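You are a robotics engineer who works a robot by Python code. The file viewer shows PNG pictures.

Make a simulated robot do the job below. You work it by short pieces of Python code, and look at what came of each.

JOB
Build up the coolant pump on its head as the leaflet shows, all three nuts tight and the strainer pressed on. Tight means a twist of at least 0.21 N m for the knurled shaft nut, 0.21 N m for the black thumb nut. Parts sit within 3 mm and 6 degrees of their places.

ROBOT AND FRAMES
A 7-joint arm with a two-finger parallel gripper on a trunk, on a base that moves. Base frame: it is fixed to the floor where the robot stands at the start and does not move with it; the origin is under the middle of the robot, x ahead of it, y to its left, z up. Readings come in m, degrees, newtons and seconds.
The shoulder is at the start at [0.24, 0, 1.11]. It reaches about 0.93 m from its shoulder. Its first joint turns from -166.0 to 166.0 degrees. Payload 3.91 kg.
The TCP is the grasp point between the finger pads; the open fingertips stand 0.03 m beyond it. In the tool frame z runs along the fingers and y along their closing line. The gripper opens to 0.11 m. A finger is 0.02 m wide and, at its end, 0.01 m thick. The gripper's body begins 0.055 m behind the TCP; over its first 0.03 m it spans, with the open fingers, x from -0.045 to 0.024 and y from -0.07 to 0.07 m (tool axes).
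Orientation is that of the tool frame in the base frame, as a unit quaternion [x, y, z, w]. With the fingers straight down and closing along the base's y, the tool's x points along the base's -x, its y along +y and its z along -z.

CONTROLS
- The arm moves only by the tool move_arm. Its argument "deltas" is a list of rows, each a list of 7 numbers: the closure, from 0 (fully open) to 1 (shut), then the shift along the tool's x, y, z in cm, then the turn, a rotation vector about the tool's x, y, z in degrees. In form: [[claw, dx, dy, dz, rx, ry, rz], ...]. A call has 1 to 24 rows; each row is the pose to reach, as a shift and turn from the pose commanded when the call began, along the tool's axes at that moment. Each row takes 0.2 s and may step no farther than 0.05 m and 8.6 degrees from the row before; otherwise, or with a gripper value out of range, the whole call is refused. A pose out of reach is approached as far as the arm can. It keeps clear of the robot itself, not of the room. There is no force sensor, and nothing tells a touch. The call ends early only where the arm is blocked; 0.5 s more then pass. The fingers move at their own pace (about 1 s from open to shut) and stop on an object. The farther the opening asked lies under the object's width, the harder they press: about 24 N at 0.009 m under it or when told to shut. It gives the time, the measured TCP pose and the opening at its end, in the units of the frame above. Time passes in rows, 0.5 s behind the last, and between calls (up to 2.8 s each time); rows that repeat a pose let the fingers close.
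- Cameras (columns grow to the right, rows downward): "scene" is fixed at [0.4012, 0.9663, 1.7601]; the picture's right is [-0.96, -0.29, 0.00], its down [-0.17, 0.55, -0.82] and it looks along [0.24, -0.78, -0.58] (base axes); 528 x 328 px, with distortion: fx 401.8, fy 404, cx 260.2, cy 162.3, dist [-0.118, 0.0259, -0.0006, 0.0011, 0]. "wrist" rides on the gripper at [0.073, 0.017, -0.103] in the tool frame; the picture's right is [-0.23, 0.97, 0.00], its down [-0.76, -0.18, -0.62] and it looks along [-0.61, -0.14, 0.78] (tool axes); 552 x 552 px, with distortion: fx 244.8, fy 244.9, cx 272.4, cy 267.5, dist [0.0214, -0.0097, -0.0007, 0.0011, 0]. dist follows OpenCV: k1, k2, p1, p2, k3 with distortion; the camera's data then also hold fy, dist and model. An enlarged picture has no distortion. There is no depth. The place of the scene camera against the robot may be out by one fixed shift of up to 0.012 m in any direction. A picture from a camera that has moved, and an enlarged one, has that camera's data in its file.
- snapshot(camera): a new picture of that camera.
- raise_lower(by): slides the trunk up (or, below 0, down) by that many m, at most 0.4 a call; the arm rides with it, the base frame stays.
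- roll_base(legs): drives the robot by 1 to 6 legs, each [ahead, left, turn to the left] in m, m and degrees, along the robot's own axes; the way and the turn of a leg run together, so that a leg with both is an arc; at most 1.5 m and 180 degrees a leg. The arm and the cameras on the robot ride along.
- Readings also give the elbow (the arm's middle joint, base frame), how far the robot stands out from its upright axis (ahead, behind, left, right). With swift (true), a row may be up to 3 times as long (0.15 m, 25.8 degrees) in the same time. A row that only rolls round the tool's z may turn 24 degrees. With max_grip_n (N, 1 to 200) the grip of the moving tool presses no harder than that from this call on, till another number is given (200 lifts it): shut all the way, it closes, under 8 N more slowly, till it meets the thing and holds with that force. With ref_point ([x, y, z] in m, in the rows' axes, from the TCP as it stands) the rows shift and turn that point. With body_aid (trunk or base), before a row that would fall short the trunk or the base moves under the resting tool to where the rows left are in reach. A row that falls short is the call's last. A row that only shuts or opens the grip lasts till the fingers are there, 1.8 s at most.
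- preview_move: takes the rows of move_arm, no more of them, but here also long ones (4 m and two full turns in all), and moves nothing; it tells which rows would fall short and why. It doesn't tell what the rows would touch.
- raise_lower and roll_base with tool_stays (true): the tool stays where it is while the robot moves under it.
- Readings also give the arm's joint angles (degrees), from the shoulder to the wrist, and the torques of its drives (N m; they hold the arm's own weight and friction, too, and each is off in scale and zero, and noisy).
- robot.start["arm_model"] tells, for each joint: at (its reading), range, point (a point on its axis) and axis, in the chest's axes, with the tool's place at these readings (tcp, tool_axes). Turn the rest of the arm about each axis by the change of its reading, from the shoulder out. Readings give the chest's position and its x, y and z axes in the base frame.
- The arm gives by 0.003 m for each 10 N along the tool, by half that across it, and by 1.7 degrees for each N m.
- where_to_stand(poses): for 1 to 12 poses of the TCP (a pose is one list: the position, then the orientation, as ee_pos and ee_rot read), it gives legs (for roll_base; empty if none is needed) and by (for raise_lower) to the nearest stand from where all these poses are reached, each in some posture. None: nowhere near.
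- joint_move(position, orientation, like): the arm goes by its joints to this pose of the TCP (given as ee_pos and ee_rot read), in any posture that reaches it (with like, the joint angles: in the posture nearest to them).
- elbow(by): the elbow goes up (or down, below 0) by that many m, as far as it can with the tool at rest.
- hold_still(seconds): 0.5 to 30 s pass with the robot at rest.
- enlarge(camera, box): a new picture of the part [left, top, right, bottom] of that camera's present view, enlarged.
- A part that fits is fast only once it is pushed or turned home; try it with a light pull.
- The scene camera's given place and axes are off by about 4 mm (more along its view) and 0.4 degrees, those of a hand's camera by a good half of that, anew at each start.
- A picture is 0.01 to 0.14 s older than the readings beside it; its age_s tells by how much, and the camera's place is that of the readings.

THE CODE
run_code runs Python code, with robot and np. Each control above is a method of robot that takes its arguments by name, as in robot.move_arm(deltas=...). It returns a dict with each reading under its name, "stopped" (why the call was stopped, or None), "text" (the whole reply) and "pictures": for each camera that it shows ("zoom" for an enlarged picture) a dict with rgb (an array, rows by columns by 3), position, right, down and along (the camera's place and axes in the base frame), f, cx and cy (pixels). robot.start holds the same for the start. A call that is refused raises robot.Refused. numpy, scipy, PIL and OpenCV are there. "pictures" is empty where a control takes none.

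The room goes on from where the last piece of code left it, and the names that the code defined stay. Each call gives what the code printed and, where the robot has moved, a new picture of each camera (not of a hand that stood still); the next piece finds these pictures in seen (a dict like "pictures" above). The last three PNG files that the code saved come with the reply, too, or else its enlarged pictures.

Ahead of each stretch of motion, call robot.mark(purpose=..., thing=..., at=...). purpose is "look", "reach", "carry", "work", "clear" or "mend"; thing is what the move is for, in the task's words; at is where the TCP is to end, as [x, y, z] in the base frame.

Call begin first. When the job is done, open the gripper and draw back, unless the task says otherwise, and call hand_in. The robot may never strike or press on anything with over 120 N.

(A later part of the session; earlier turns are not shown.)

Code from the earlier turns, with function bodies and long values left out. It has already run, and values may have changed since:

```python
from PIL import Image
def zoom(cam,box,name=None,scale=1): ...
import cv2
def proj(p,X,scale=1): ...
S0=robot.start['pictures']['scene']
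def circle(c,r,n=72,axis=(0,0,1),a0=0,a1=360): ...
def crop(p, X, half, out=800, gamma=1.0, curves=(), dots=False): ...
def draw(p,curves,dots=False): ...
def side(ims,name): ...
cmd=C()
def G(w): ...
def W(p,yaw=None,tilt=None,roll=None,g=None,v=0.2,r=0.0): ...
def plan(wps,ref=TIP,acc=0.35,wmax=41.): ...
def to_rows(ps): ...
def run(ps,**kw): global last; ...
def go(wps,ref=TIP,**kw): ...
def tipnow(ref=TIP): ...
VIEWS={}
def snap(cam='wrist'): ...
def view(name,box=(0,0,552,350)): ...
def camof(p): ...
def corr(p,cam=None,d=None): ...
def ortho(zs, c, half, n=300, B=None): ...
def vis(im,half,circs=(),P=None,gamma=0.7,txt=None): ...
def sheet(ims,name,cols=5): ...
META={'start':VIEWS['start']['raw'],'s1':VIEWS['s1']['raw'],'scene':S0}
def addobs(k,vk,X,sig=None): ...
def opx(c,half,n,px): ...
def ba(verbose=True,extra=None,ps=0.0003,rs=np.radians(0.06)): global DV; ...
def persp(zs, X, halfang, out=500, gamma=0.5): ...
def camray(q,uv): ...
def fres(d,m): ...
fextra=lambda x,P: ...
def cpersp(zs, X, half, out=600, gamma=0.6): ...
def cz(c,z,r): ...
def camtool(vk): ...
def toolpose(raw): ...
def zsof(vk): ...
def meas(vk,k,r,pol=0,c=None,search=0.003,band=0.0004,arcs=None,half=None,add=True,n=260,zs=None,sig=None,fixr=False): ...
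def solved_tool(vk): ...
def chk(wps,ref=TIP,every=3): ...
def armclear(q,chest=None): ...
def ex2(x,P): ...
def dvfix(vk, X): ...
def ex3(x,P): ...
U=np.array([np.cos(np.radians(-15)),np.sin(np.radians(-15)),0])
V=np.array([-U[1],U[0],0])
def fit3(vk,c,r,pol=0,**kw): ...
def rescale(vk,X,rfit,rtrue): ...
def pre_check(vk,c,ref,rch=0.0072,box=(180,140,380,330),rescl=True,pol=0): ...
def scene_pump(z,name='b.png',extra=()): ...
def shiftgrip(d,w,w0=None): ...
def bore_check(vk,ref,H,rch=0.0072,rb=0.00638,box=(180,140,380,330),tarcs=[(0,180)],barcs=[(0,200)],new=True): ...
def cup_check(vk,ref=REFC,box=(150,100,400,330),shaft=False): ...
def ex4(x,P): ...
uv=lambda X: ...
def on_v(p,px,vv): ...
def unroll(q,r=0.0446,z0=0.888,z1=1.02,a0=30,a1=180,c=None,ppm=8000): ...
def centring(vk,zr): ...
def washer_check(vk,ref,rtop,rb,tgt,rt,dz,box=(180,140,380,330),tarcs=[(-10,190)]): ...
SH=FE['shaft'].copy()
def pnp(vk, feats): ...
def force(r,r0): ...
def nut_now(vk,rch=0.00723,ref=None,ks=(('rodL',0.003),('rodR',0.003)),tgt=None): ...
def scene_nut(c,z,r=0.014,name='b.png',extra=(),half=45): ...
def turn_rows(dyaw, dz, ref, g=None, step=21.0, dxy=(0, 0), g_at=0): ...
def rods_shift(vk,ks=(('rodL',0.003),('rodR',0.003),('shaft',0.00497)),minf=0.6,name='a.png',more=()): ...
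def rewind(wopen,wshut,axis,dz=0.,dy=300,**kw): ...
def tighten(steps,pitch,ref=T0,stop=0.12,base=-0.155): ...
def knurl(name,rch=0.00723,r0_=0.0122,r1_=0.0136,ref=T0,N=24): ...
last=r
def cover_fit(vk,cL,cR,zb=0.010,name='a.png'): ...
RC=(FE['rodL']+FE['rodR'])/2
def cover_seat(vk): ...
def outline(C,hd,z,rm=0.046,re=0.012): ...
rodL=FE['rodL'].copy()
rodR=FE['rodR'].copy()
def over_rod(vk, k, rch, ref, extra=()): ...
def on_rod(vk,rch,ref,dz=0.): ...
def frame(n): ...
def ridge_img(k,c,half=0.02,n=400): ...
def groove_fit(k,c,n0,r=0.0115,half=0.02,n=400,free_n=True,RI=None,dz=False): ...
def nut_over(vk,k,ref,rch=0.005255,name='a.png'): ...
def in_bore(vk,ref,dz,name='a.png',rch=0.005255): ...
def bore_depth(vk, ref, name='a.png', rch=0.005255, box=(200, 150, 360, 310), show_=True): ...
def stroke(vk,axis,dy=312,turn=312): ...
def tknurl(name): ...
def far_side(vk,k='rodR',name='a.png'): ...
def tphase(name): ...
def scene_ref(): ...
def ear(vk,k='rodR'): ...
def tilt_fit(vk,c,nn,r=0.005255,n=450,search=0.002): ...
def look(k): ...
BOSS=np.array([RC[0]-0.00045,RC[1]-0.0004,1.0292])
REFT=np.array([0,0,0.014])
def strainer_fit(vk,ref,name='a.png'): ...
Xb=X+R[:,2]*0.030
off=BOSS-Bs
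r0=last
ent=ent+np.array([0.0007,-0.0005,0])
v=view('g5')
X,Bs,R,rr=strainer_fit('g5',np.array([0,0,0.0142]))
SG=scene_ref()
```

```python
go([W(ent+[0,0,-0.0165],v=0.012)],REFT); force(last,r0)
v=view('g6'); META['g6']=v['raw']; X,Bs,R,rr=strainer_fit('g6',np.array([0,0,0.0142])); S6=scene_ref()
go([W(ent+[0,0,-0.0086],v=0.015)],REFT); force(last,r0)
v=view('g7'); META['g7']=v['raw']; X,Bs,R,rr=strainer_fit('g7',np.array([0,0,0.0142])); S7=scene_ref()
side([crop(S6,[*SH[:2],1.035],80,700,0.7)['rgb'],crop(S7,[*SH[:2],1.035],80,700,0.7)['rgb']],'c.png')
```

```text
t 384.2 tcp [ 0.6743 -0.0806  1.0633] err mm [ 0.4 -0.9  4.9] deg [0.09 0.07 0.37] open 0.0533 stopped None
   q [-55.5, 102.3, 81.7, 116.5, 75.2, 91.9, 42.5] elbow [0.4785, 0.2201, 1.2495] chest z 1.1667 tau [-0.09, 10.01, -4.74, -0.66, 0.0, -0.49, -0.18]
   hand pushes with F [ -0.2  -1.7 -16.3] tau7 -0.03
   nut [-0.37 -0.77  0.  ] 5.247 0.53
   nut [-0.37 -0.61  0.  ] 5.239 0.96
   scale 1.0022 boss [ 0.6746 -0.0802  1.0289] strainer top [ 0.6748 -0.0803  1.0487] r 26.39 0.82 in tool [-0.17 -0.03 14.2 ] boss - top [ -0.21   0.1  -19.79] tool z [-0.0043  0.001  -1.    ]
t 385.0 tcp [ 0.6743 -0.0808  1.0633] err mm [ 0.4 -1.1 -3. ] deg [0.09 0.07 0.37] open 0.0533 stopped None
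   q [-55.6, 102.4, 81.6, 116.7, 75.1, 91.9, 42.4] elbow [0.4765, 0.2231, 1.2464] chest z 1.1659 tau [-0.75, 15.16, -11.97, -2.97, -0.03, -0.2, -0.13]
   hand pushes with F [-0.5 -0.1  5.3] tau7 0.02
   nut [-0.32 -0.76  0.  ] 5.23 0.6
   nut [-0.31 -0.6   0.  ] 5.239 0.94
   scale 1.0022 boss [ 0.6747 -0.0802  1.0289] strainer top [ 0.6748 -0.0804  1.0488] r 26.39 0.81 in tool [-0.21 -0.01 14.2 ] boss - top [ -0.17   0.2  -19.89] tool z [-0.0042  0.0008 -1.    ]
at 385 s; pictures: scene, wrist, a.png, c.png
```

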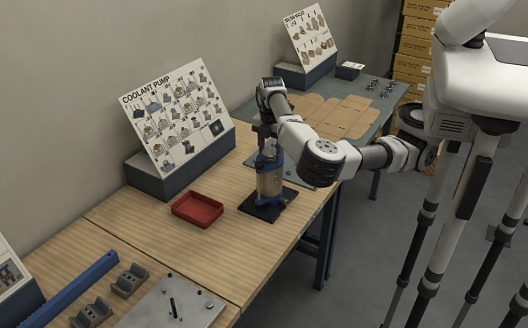

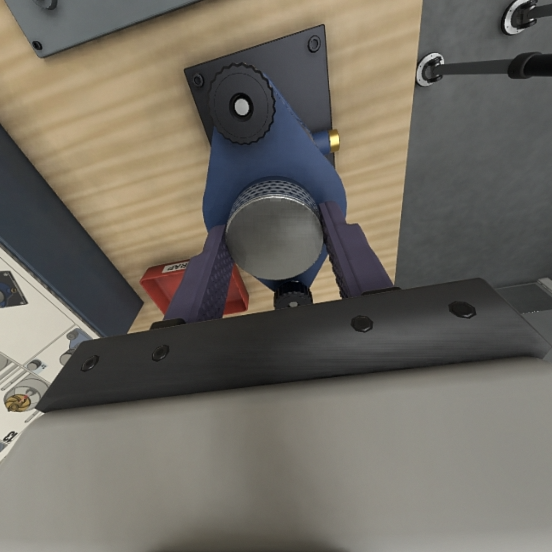

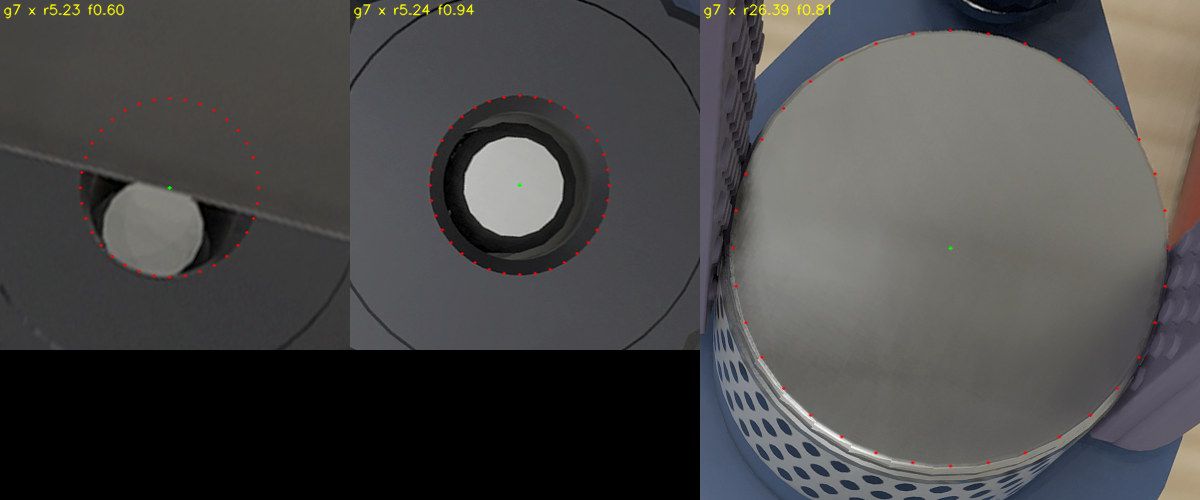

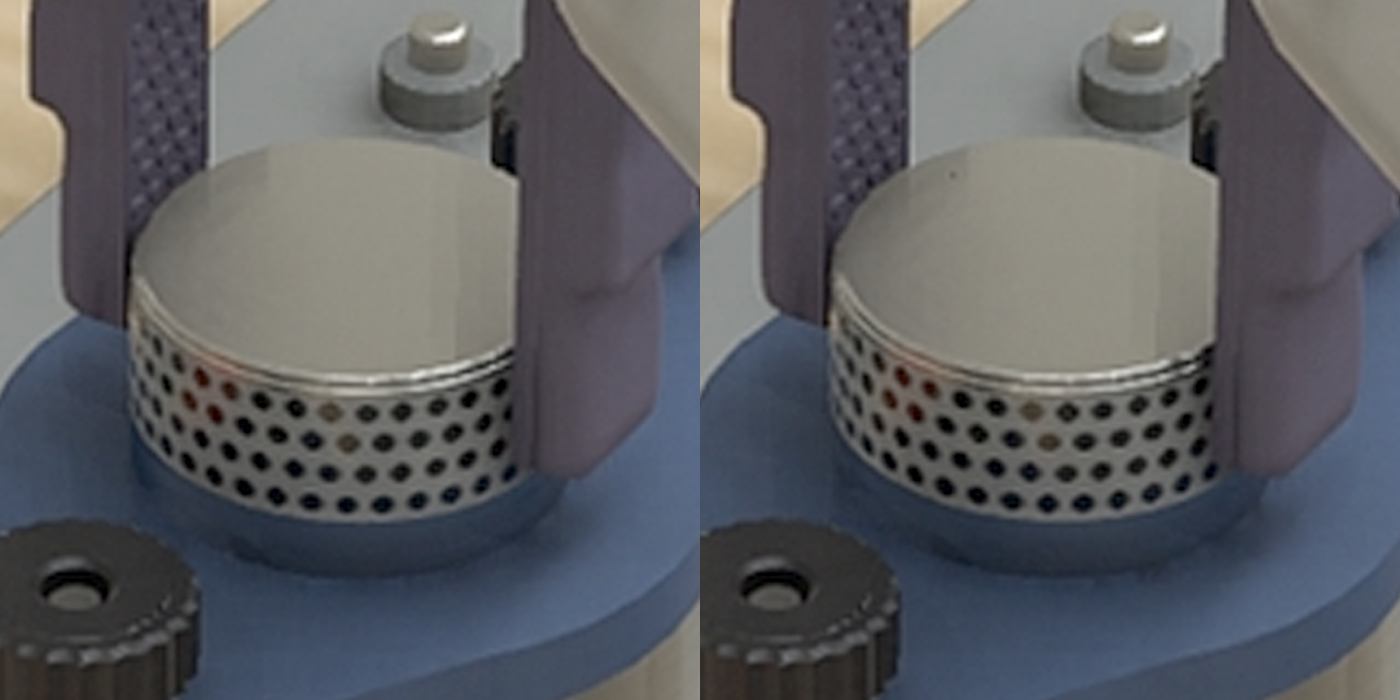

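```python
a=(cmd.yaw,cmd.tilt,cmd.roll); c0=tipnow(REFT)
end=np.r_[(BOSS-0.07*U-0.10*V)[:2],1.16]
robot.mark(purpose='clear',thing='strainer',at=[float(end[0]),float(end[1]),1.174])
run([(cmd.p-[0,0,0.002],a,cmd.g),(cmd.p-[0,0,0.002],a,G(0.075))])
wps=[W(c0+[0,0,0.065],g=G(0.09),v=0.12,r=0.03),W(end,g=0.0,v=0.18)]
ps=plan(wps,REFT); t=robot.preview_move(deltas=to_rows(ps))['text']; print(t)
if 'every row' in t:
    run(ps); v=view('f1'); META['f1']=v['raw']
    u,vv=proj(corr(S0,'scene'),[*SH[:2],0.96])[0]
    zf=zoom('scene',[int(u-75),int(vv-55),int(u+75),int(vv+55)]); Image.fromarray(zf['rgb']).resize((1100,int(1100*zf['rgb'].shape[0]/zf['rgb'].shape[1])),Image.LANCZOS).save('a.png')
    SZ=scene_ref(); Image.fromarray(draw(crop(SZ,[*SH[:2],1.025],150,900,0.7),[cz(BOSS,1.0492,0.0263),cz(rodL,1.0378,0.0115),cz(rodR,1.0378,0.0115)],True)).save('b.png')
```

```text
t 385.9 tcp [ 0.6743 -0.0808  1.0636] err mm [ 0.4 -1.1 -0.7] deg [0.09 0.07 0.37] open 0.0754 stopped None
   q [-55.6, 102.3, 81.6, 116.7, 75.2, 91.9, 42.4] elbow [0.4749, 0.2212, 1.2481] chest z 1.1662 tau [-0.28, 13.93, -9.77, -2.65, -0.05, -0.16, -0.15]
every row is in reach
t 388.1 tcp [ 0.5815 -0.1586  1.1728] err mm [ 0.1 -0.5 -1.2] deg [ 0.09  0.07 -0.11] open 0.1093 stopped None
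   q [-50.9, 113.4, 66.0, 122.3, 57.3, 96.0, 26.7] elbow [0.4776, 0.1826, 1.3203] chest z 1.1662 tau [0.11, 10.57, -8.13, -4.83, -0.04, -0.27, -0.17]
at 388 s; pictures: scene, wrist, a.png, b.png
```

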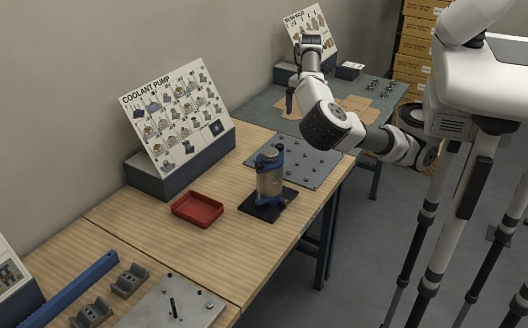

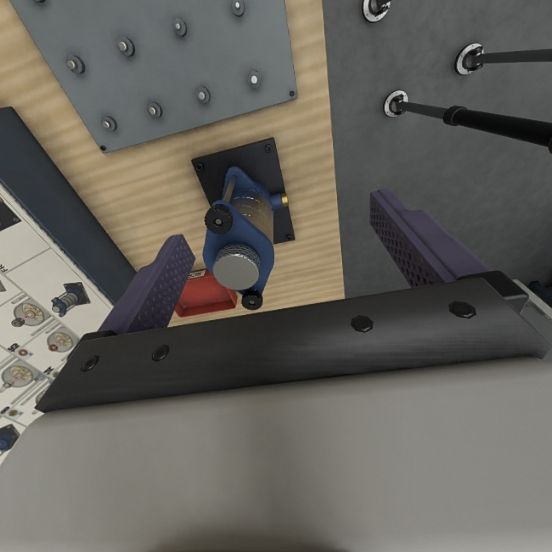

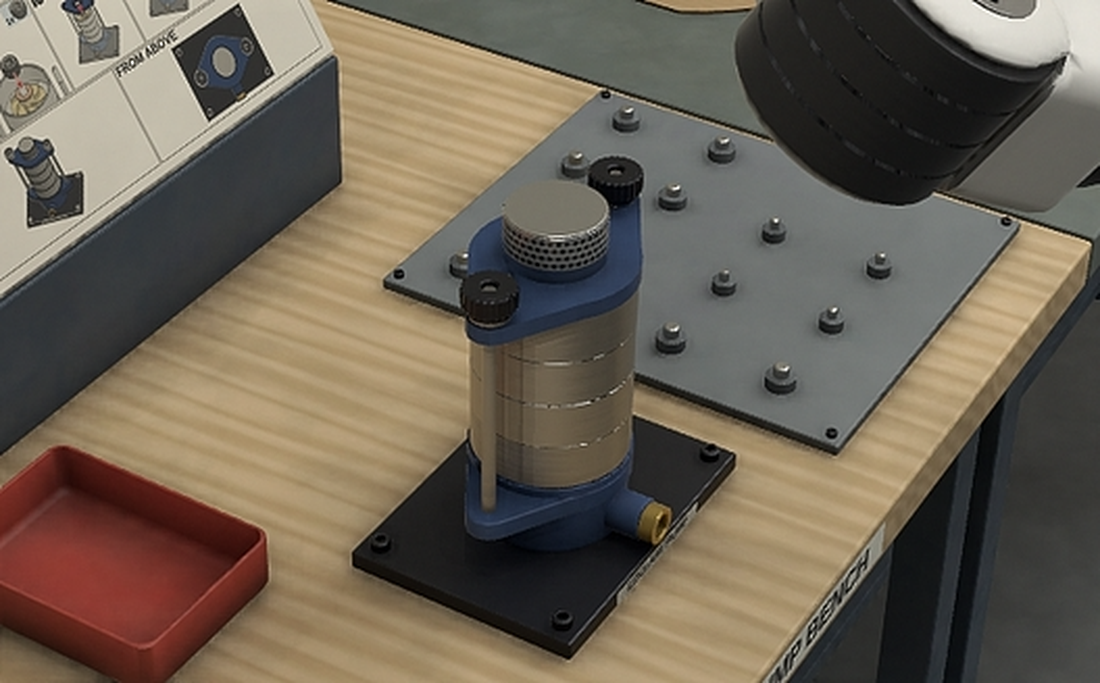

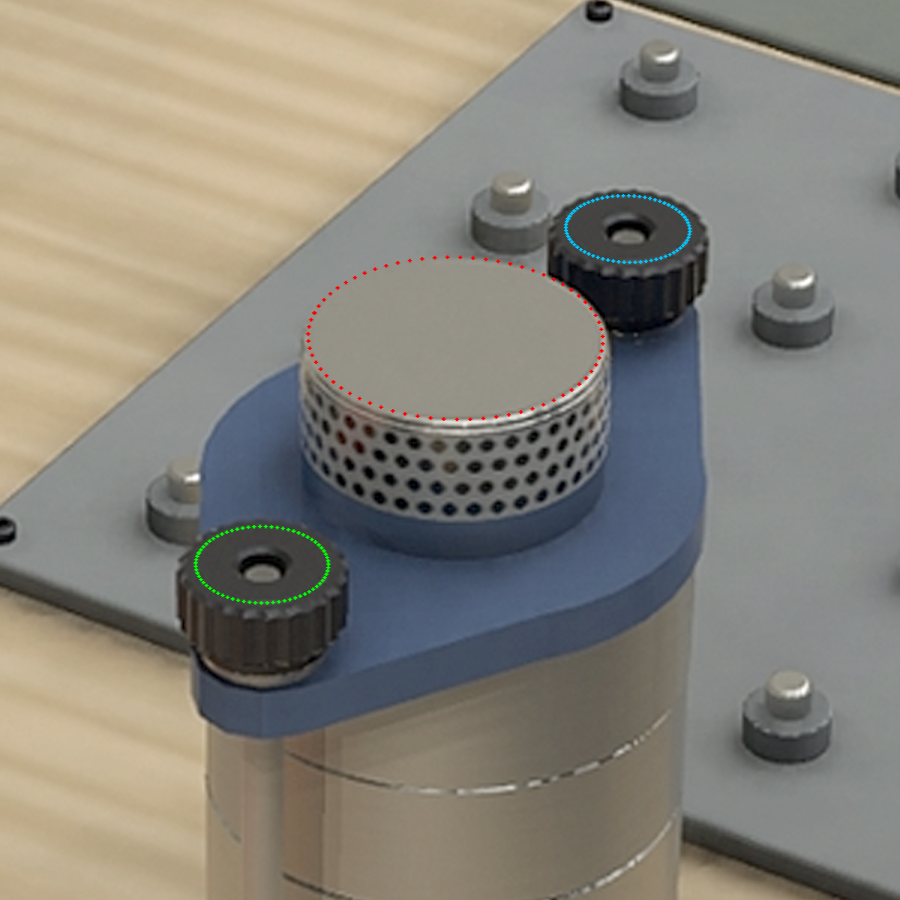

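```python
rows_=[]
for c,ks in ((rodR,('u24','g3','g7','f1')),(rodL,('t34','g3','g4','f1'))):
    ims=[]
    for k in ks:
        Y,r2,f2,_=fit3(k,np.array([*c[:2],1.0378]),0.005255,0,n=300,search=0.003,band=0.0002)
        o=vis(ortho(VIEWS[k]['zs'],Y,0.018,360),0.018,gamma=0.45,txt=k)
        for a_ in np.radians(np.arange(0,360,360/23)): cv2.circle(o,(int(round(179.5+165*np.cos(a_))),int(round(179.5-165*np.sin(a_)))),2,(255,0,0),-1)
        ims.append(o)
    rows_+=ims
sheet(rows_,'a.png',4)
```

```text
at 388 s; pictures: a.png
```

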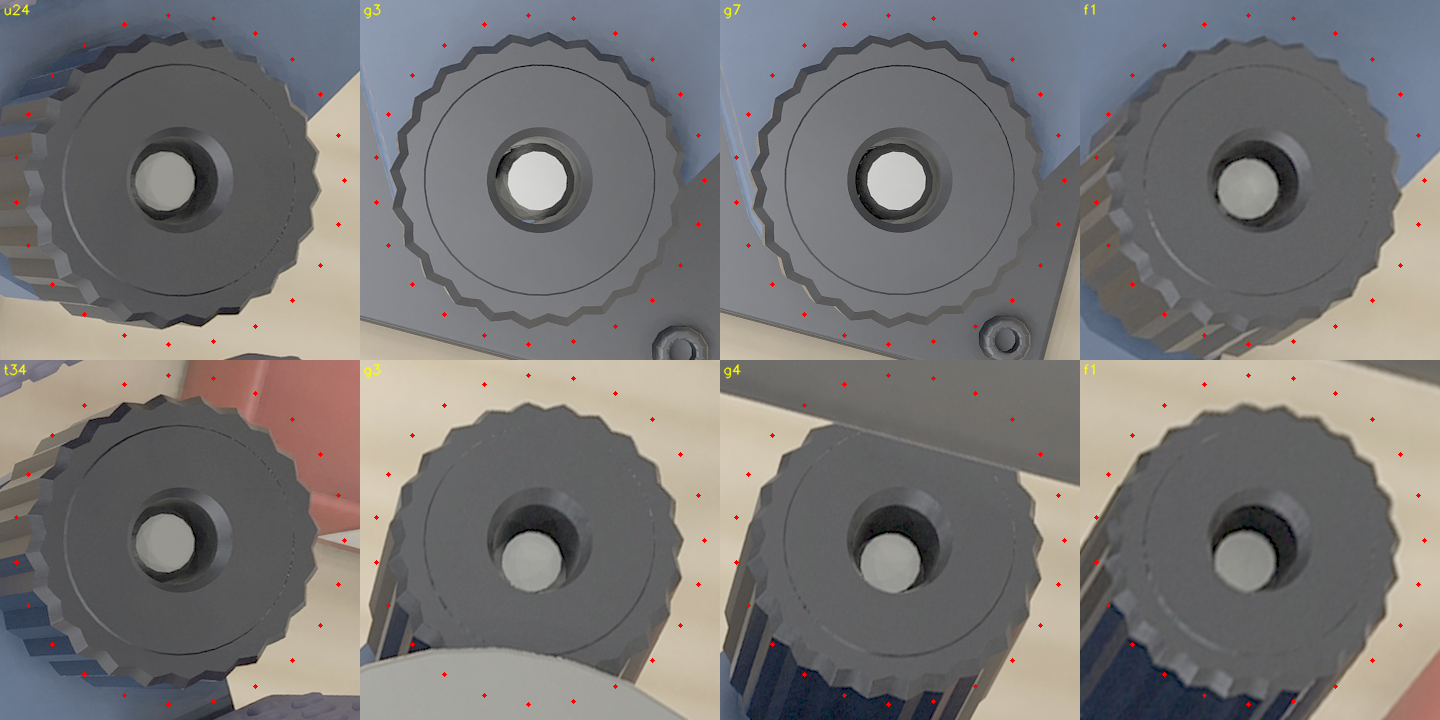

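Request:
hand_in()

```text
Handed in.
```

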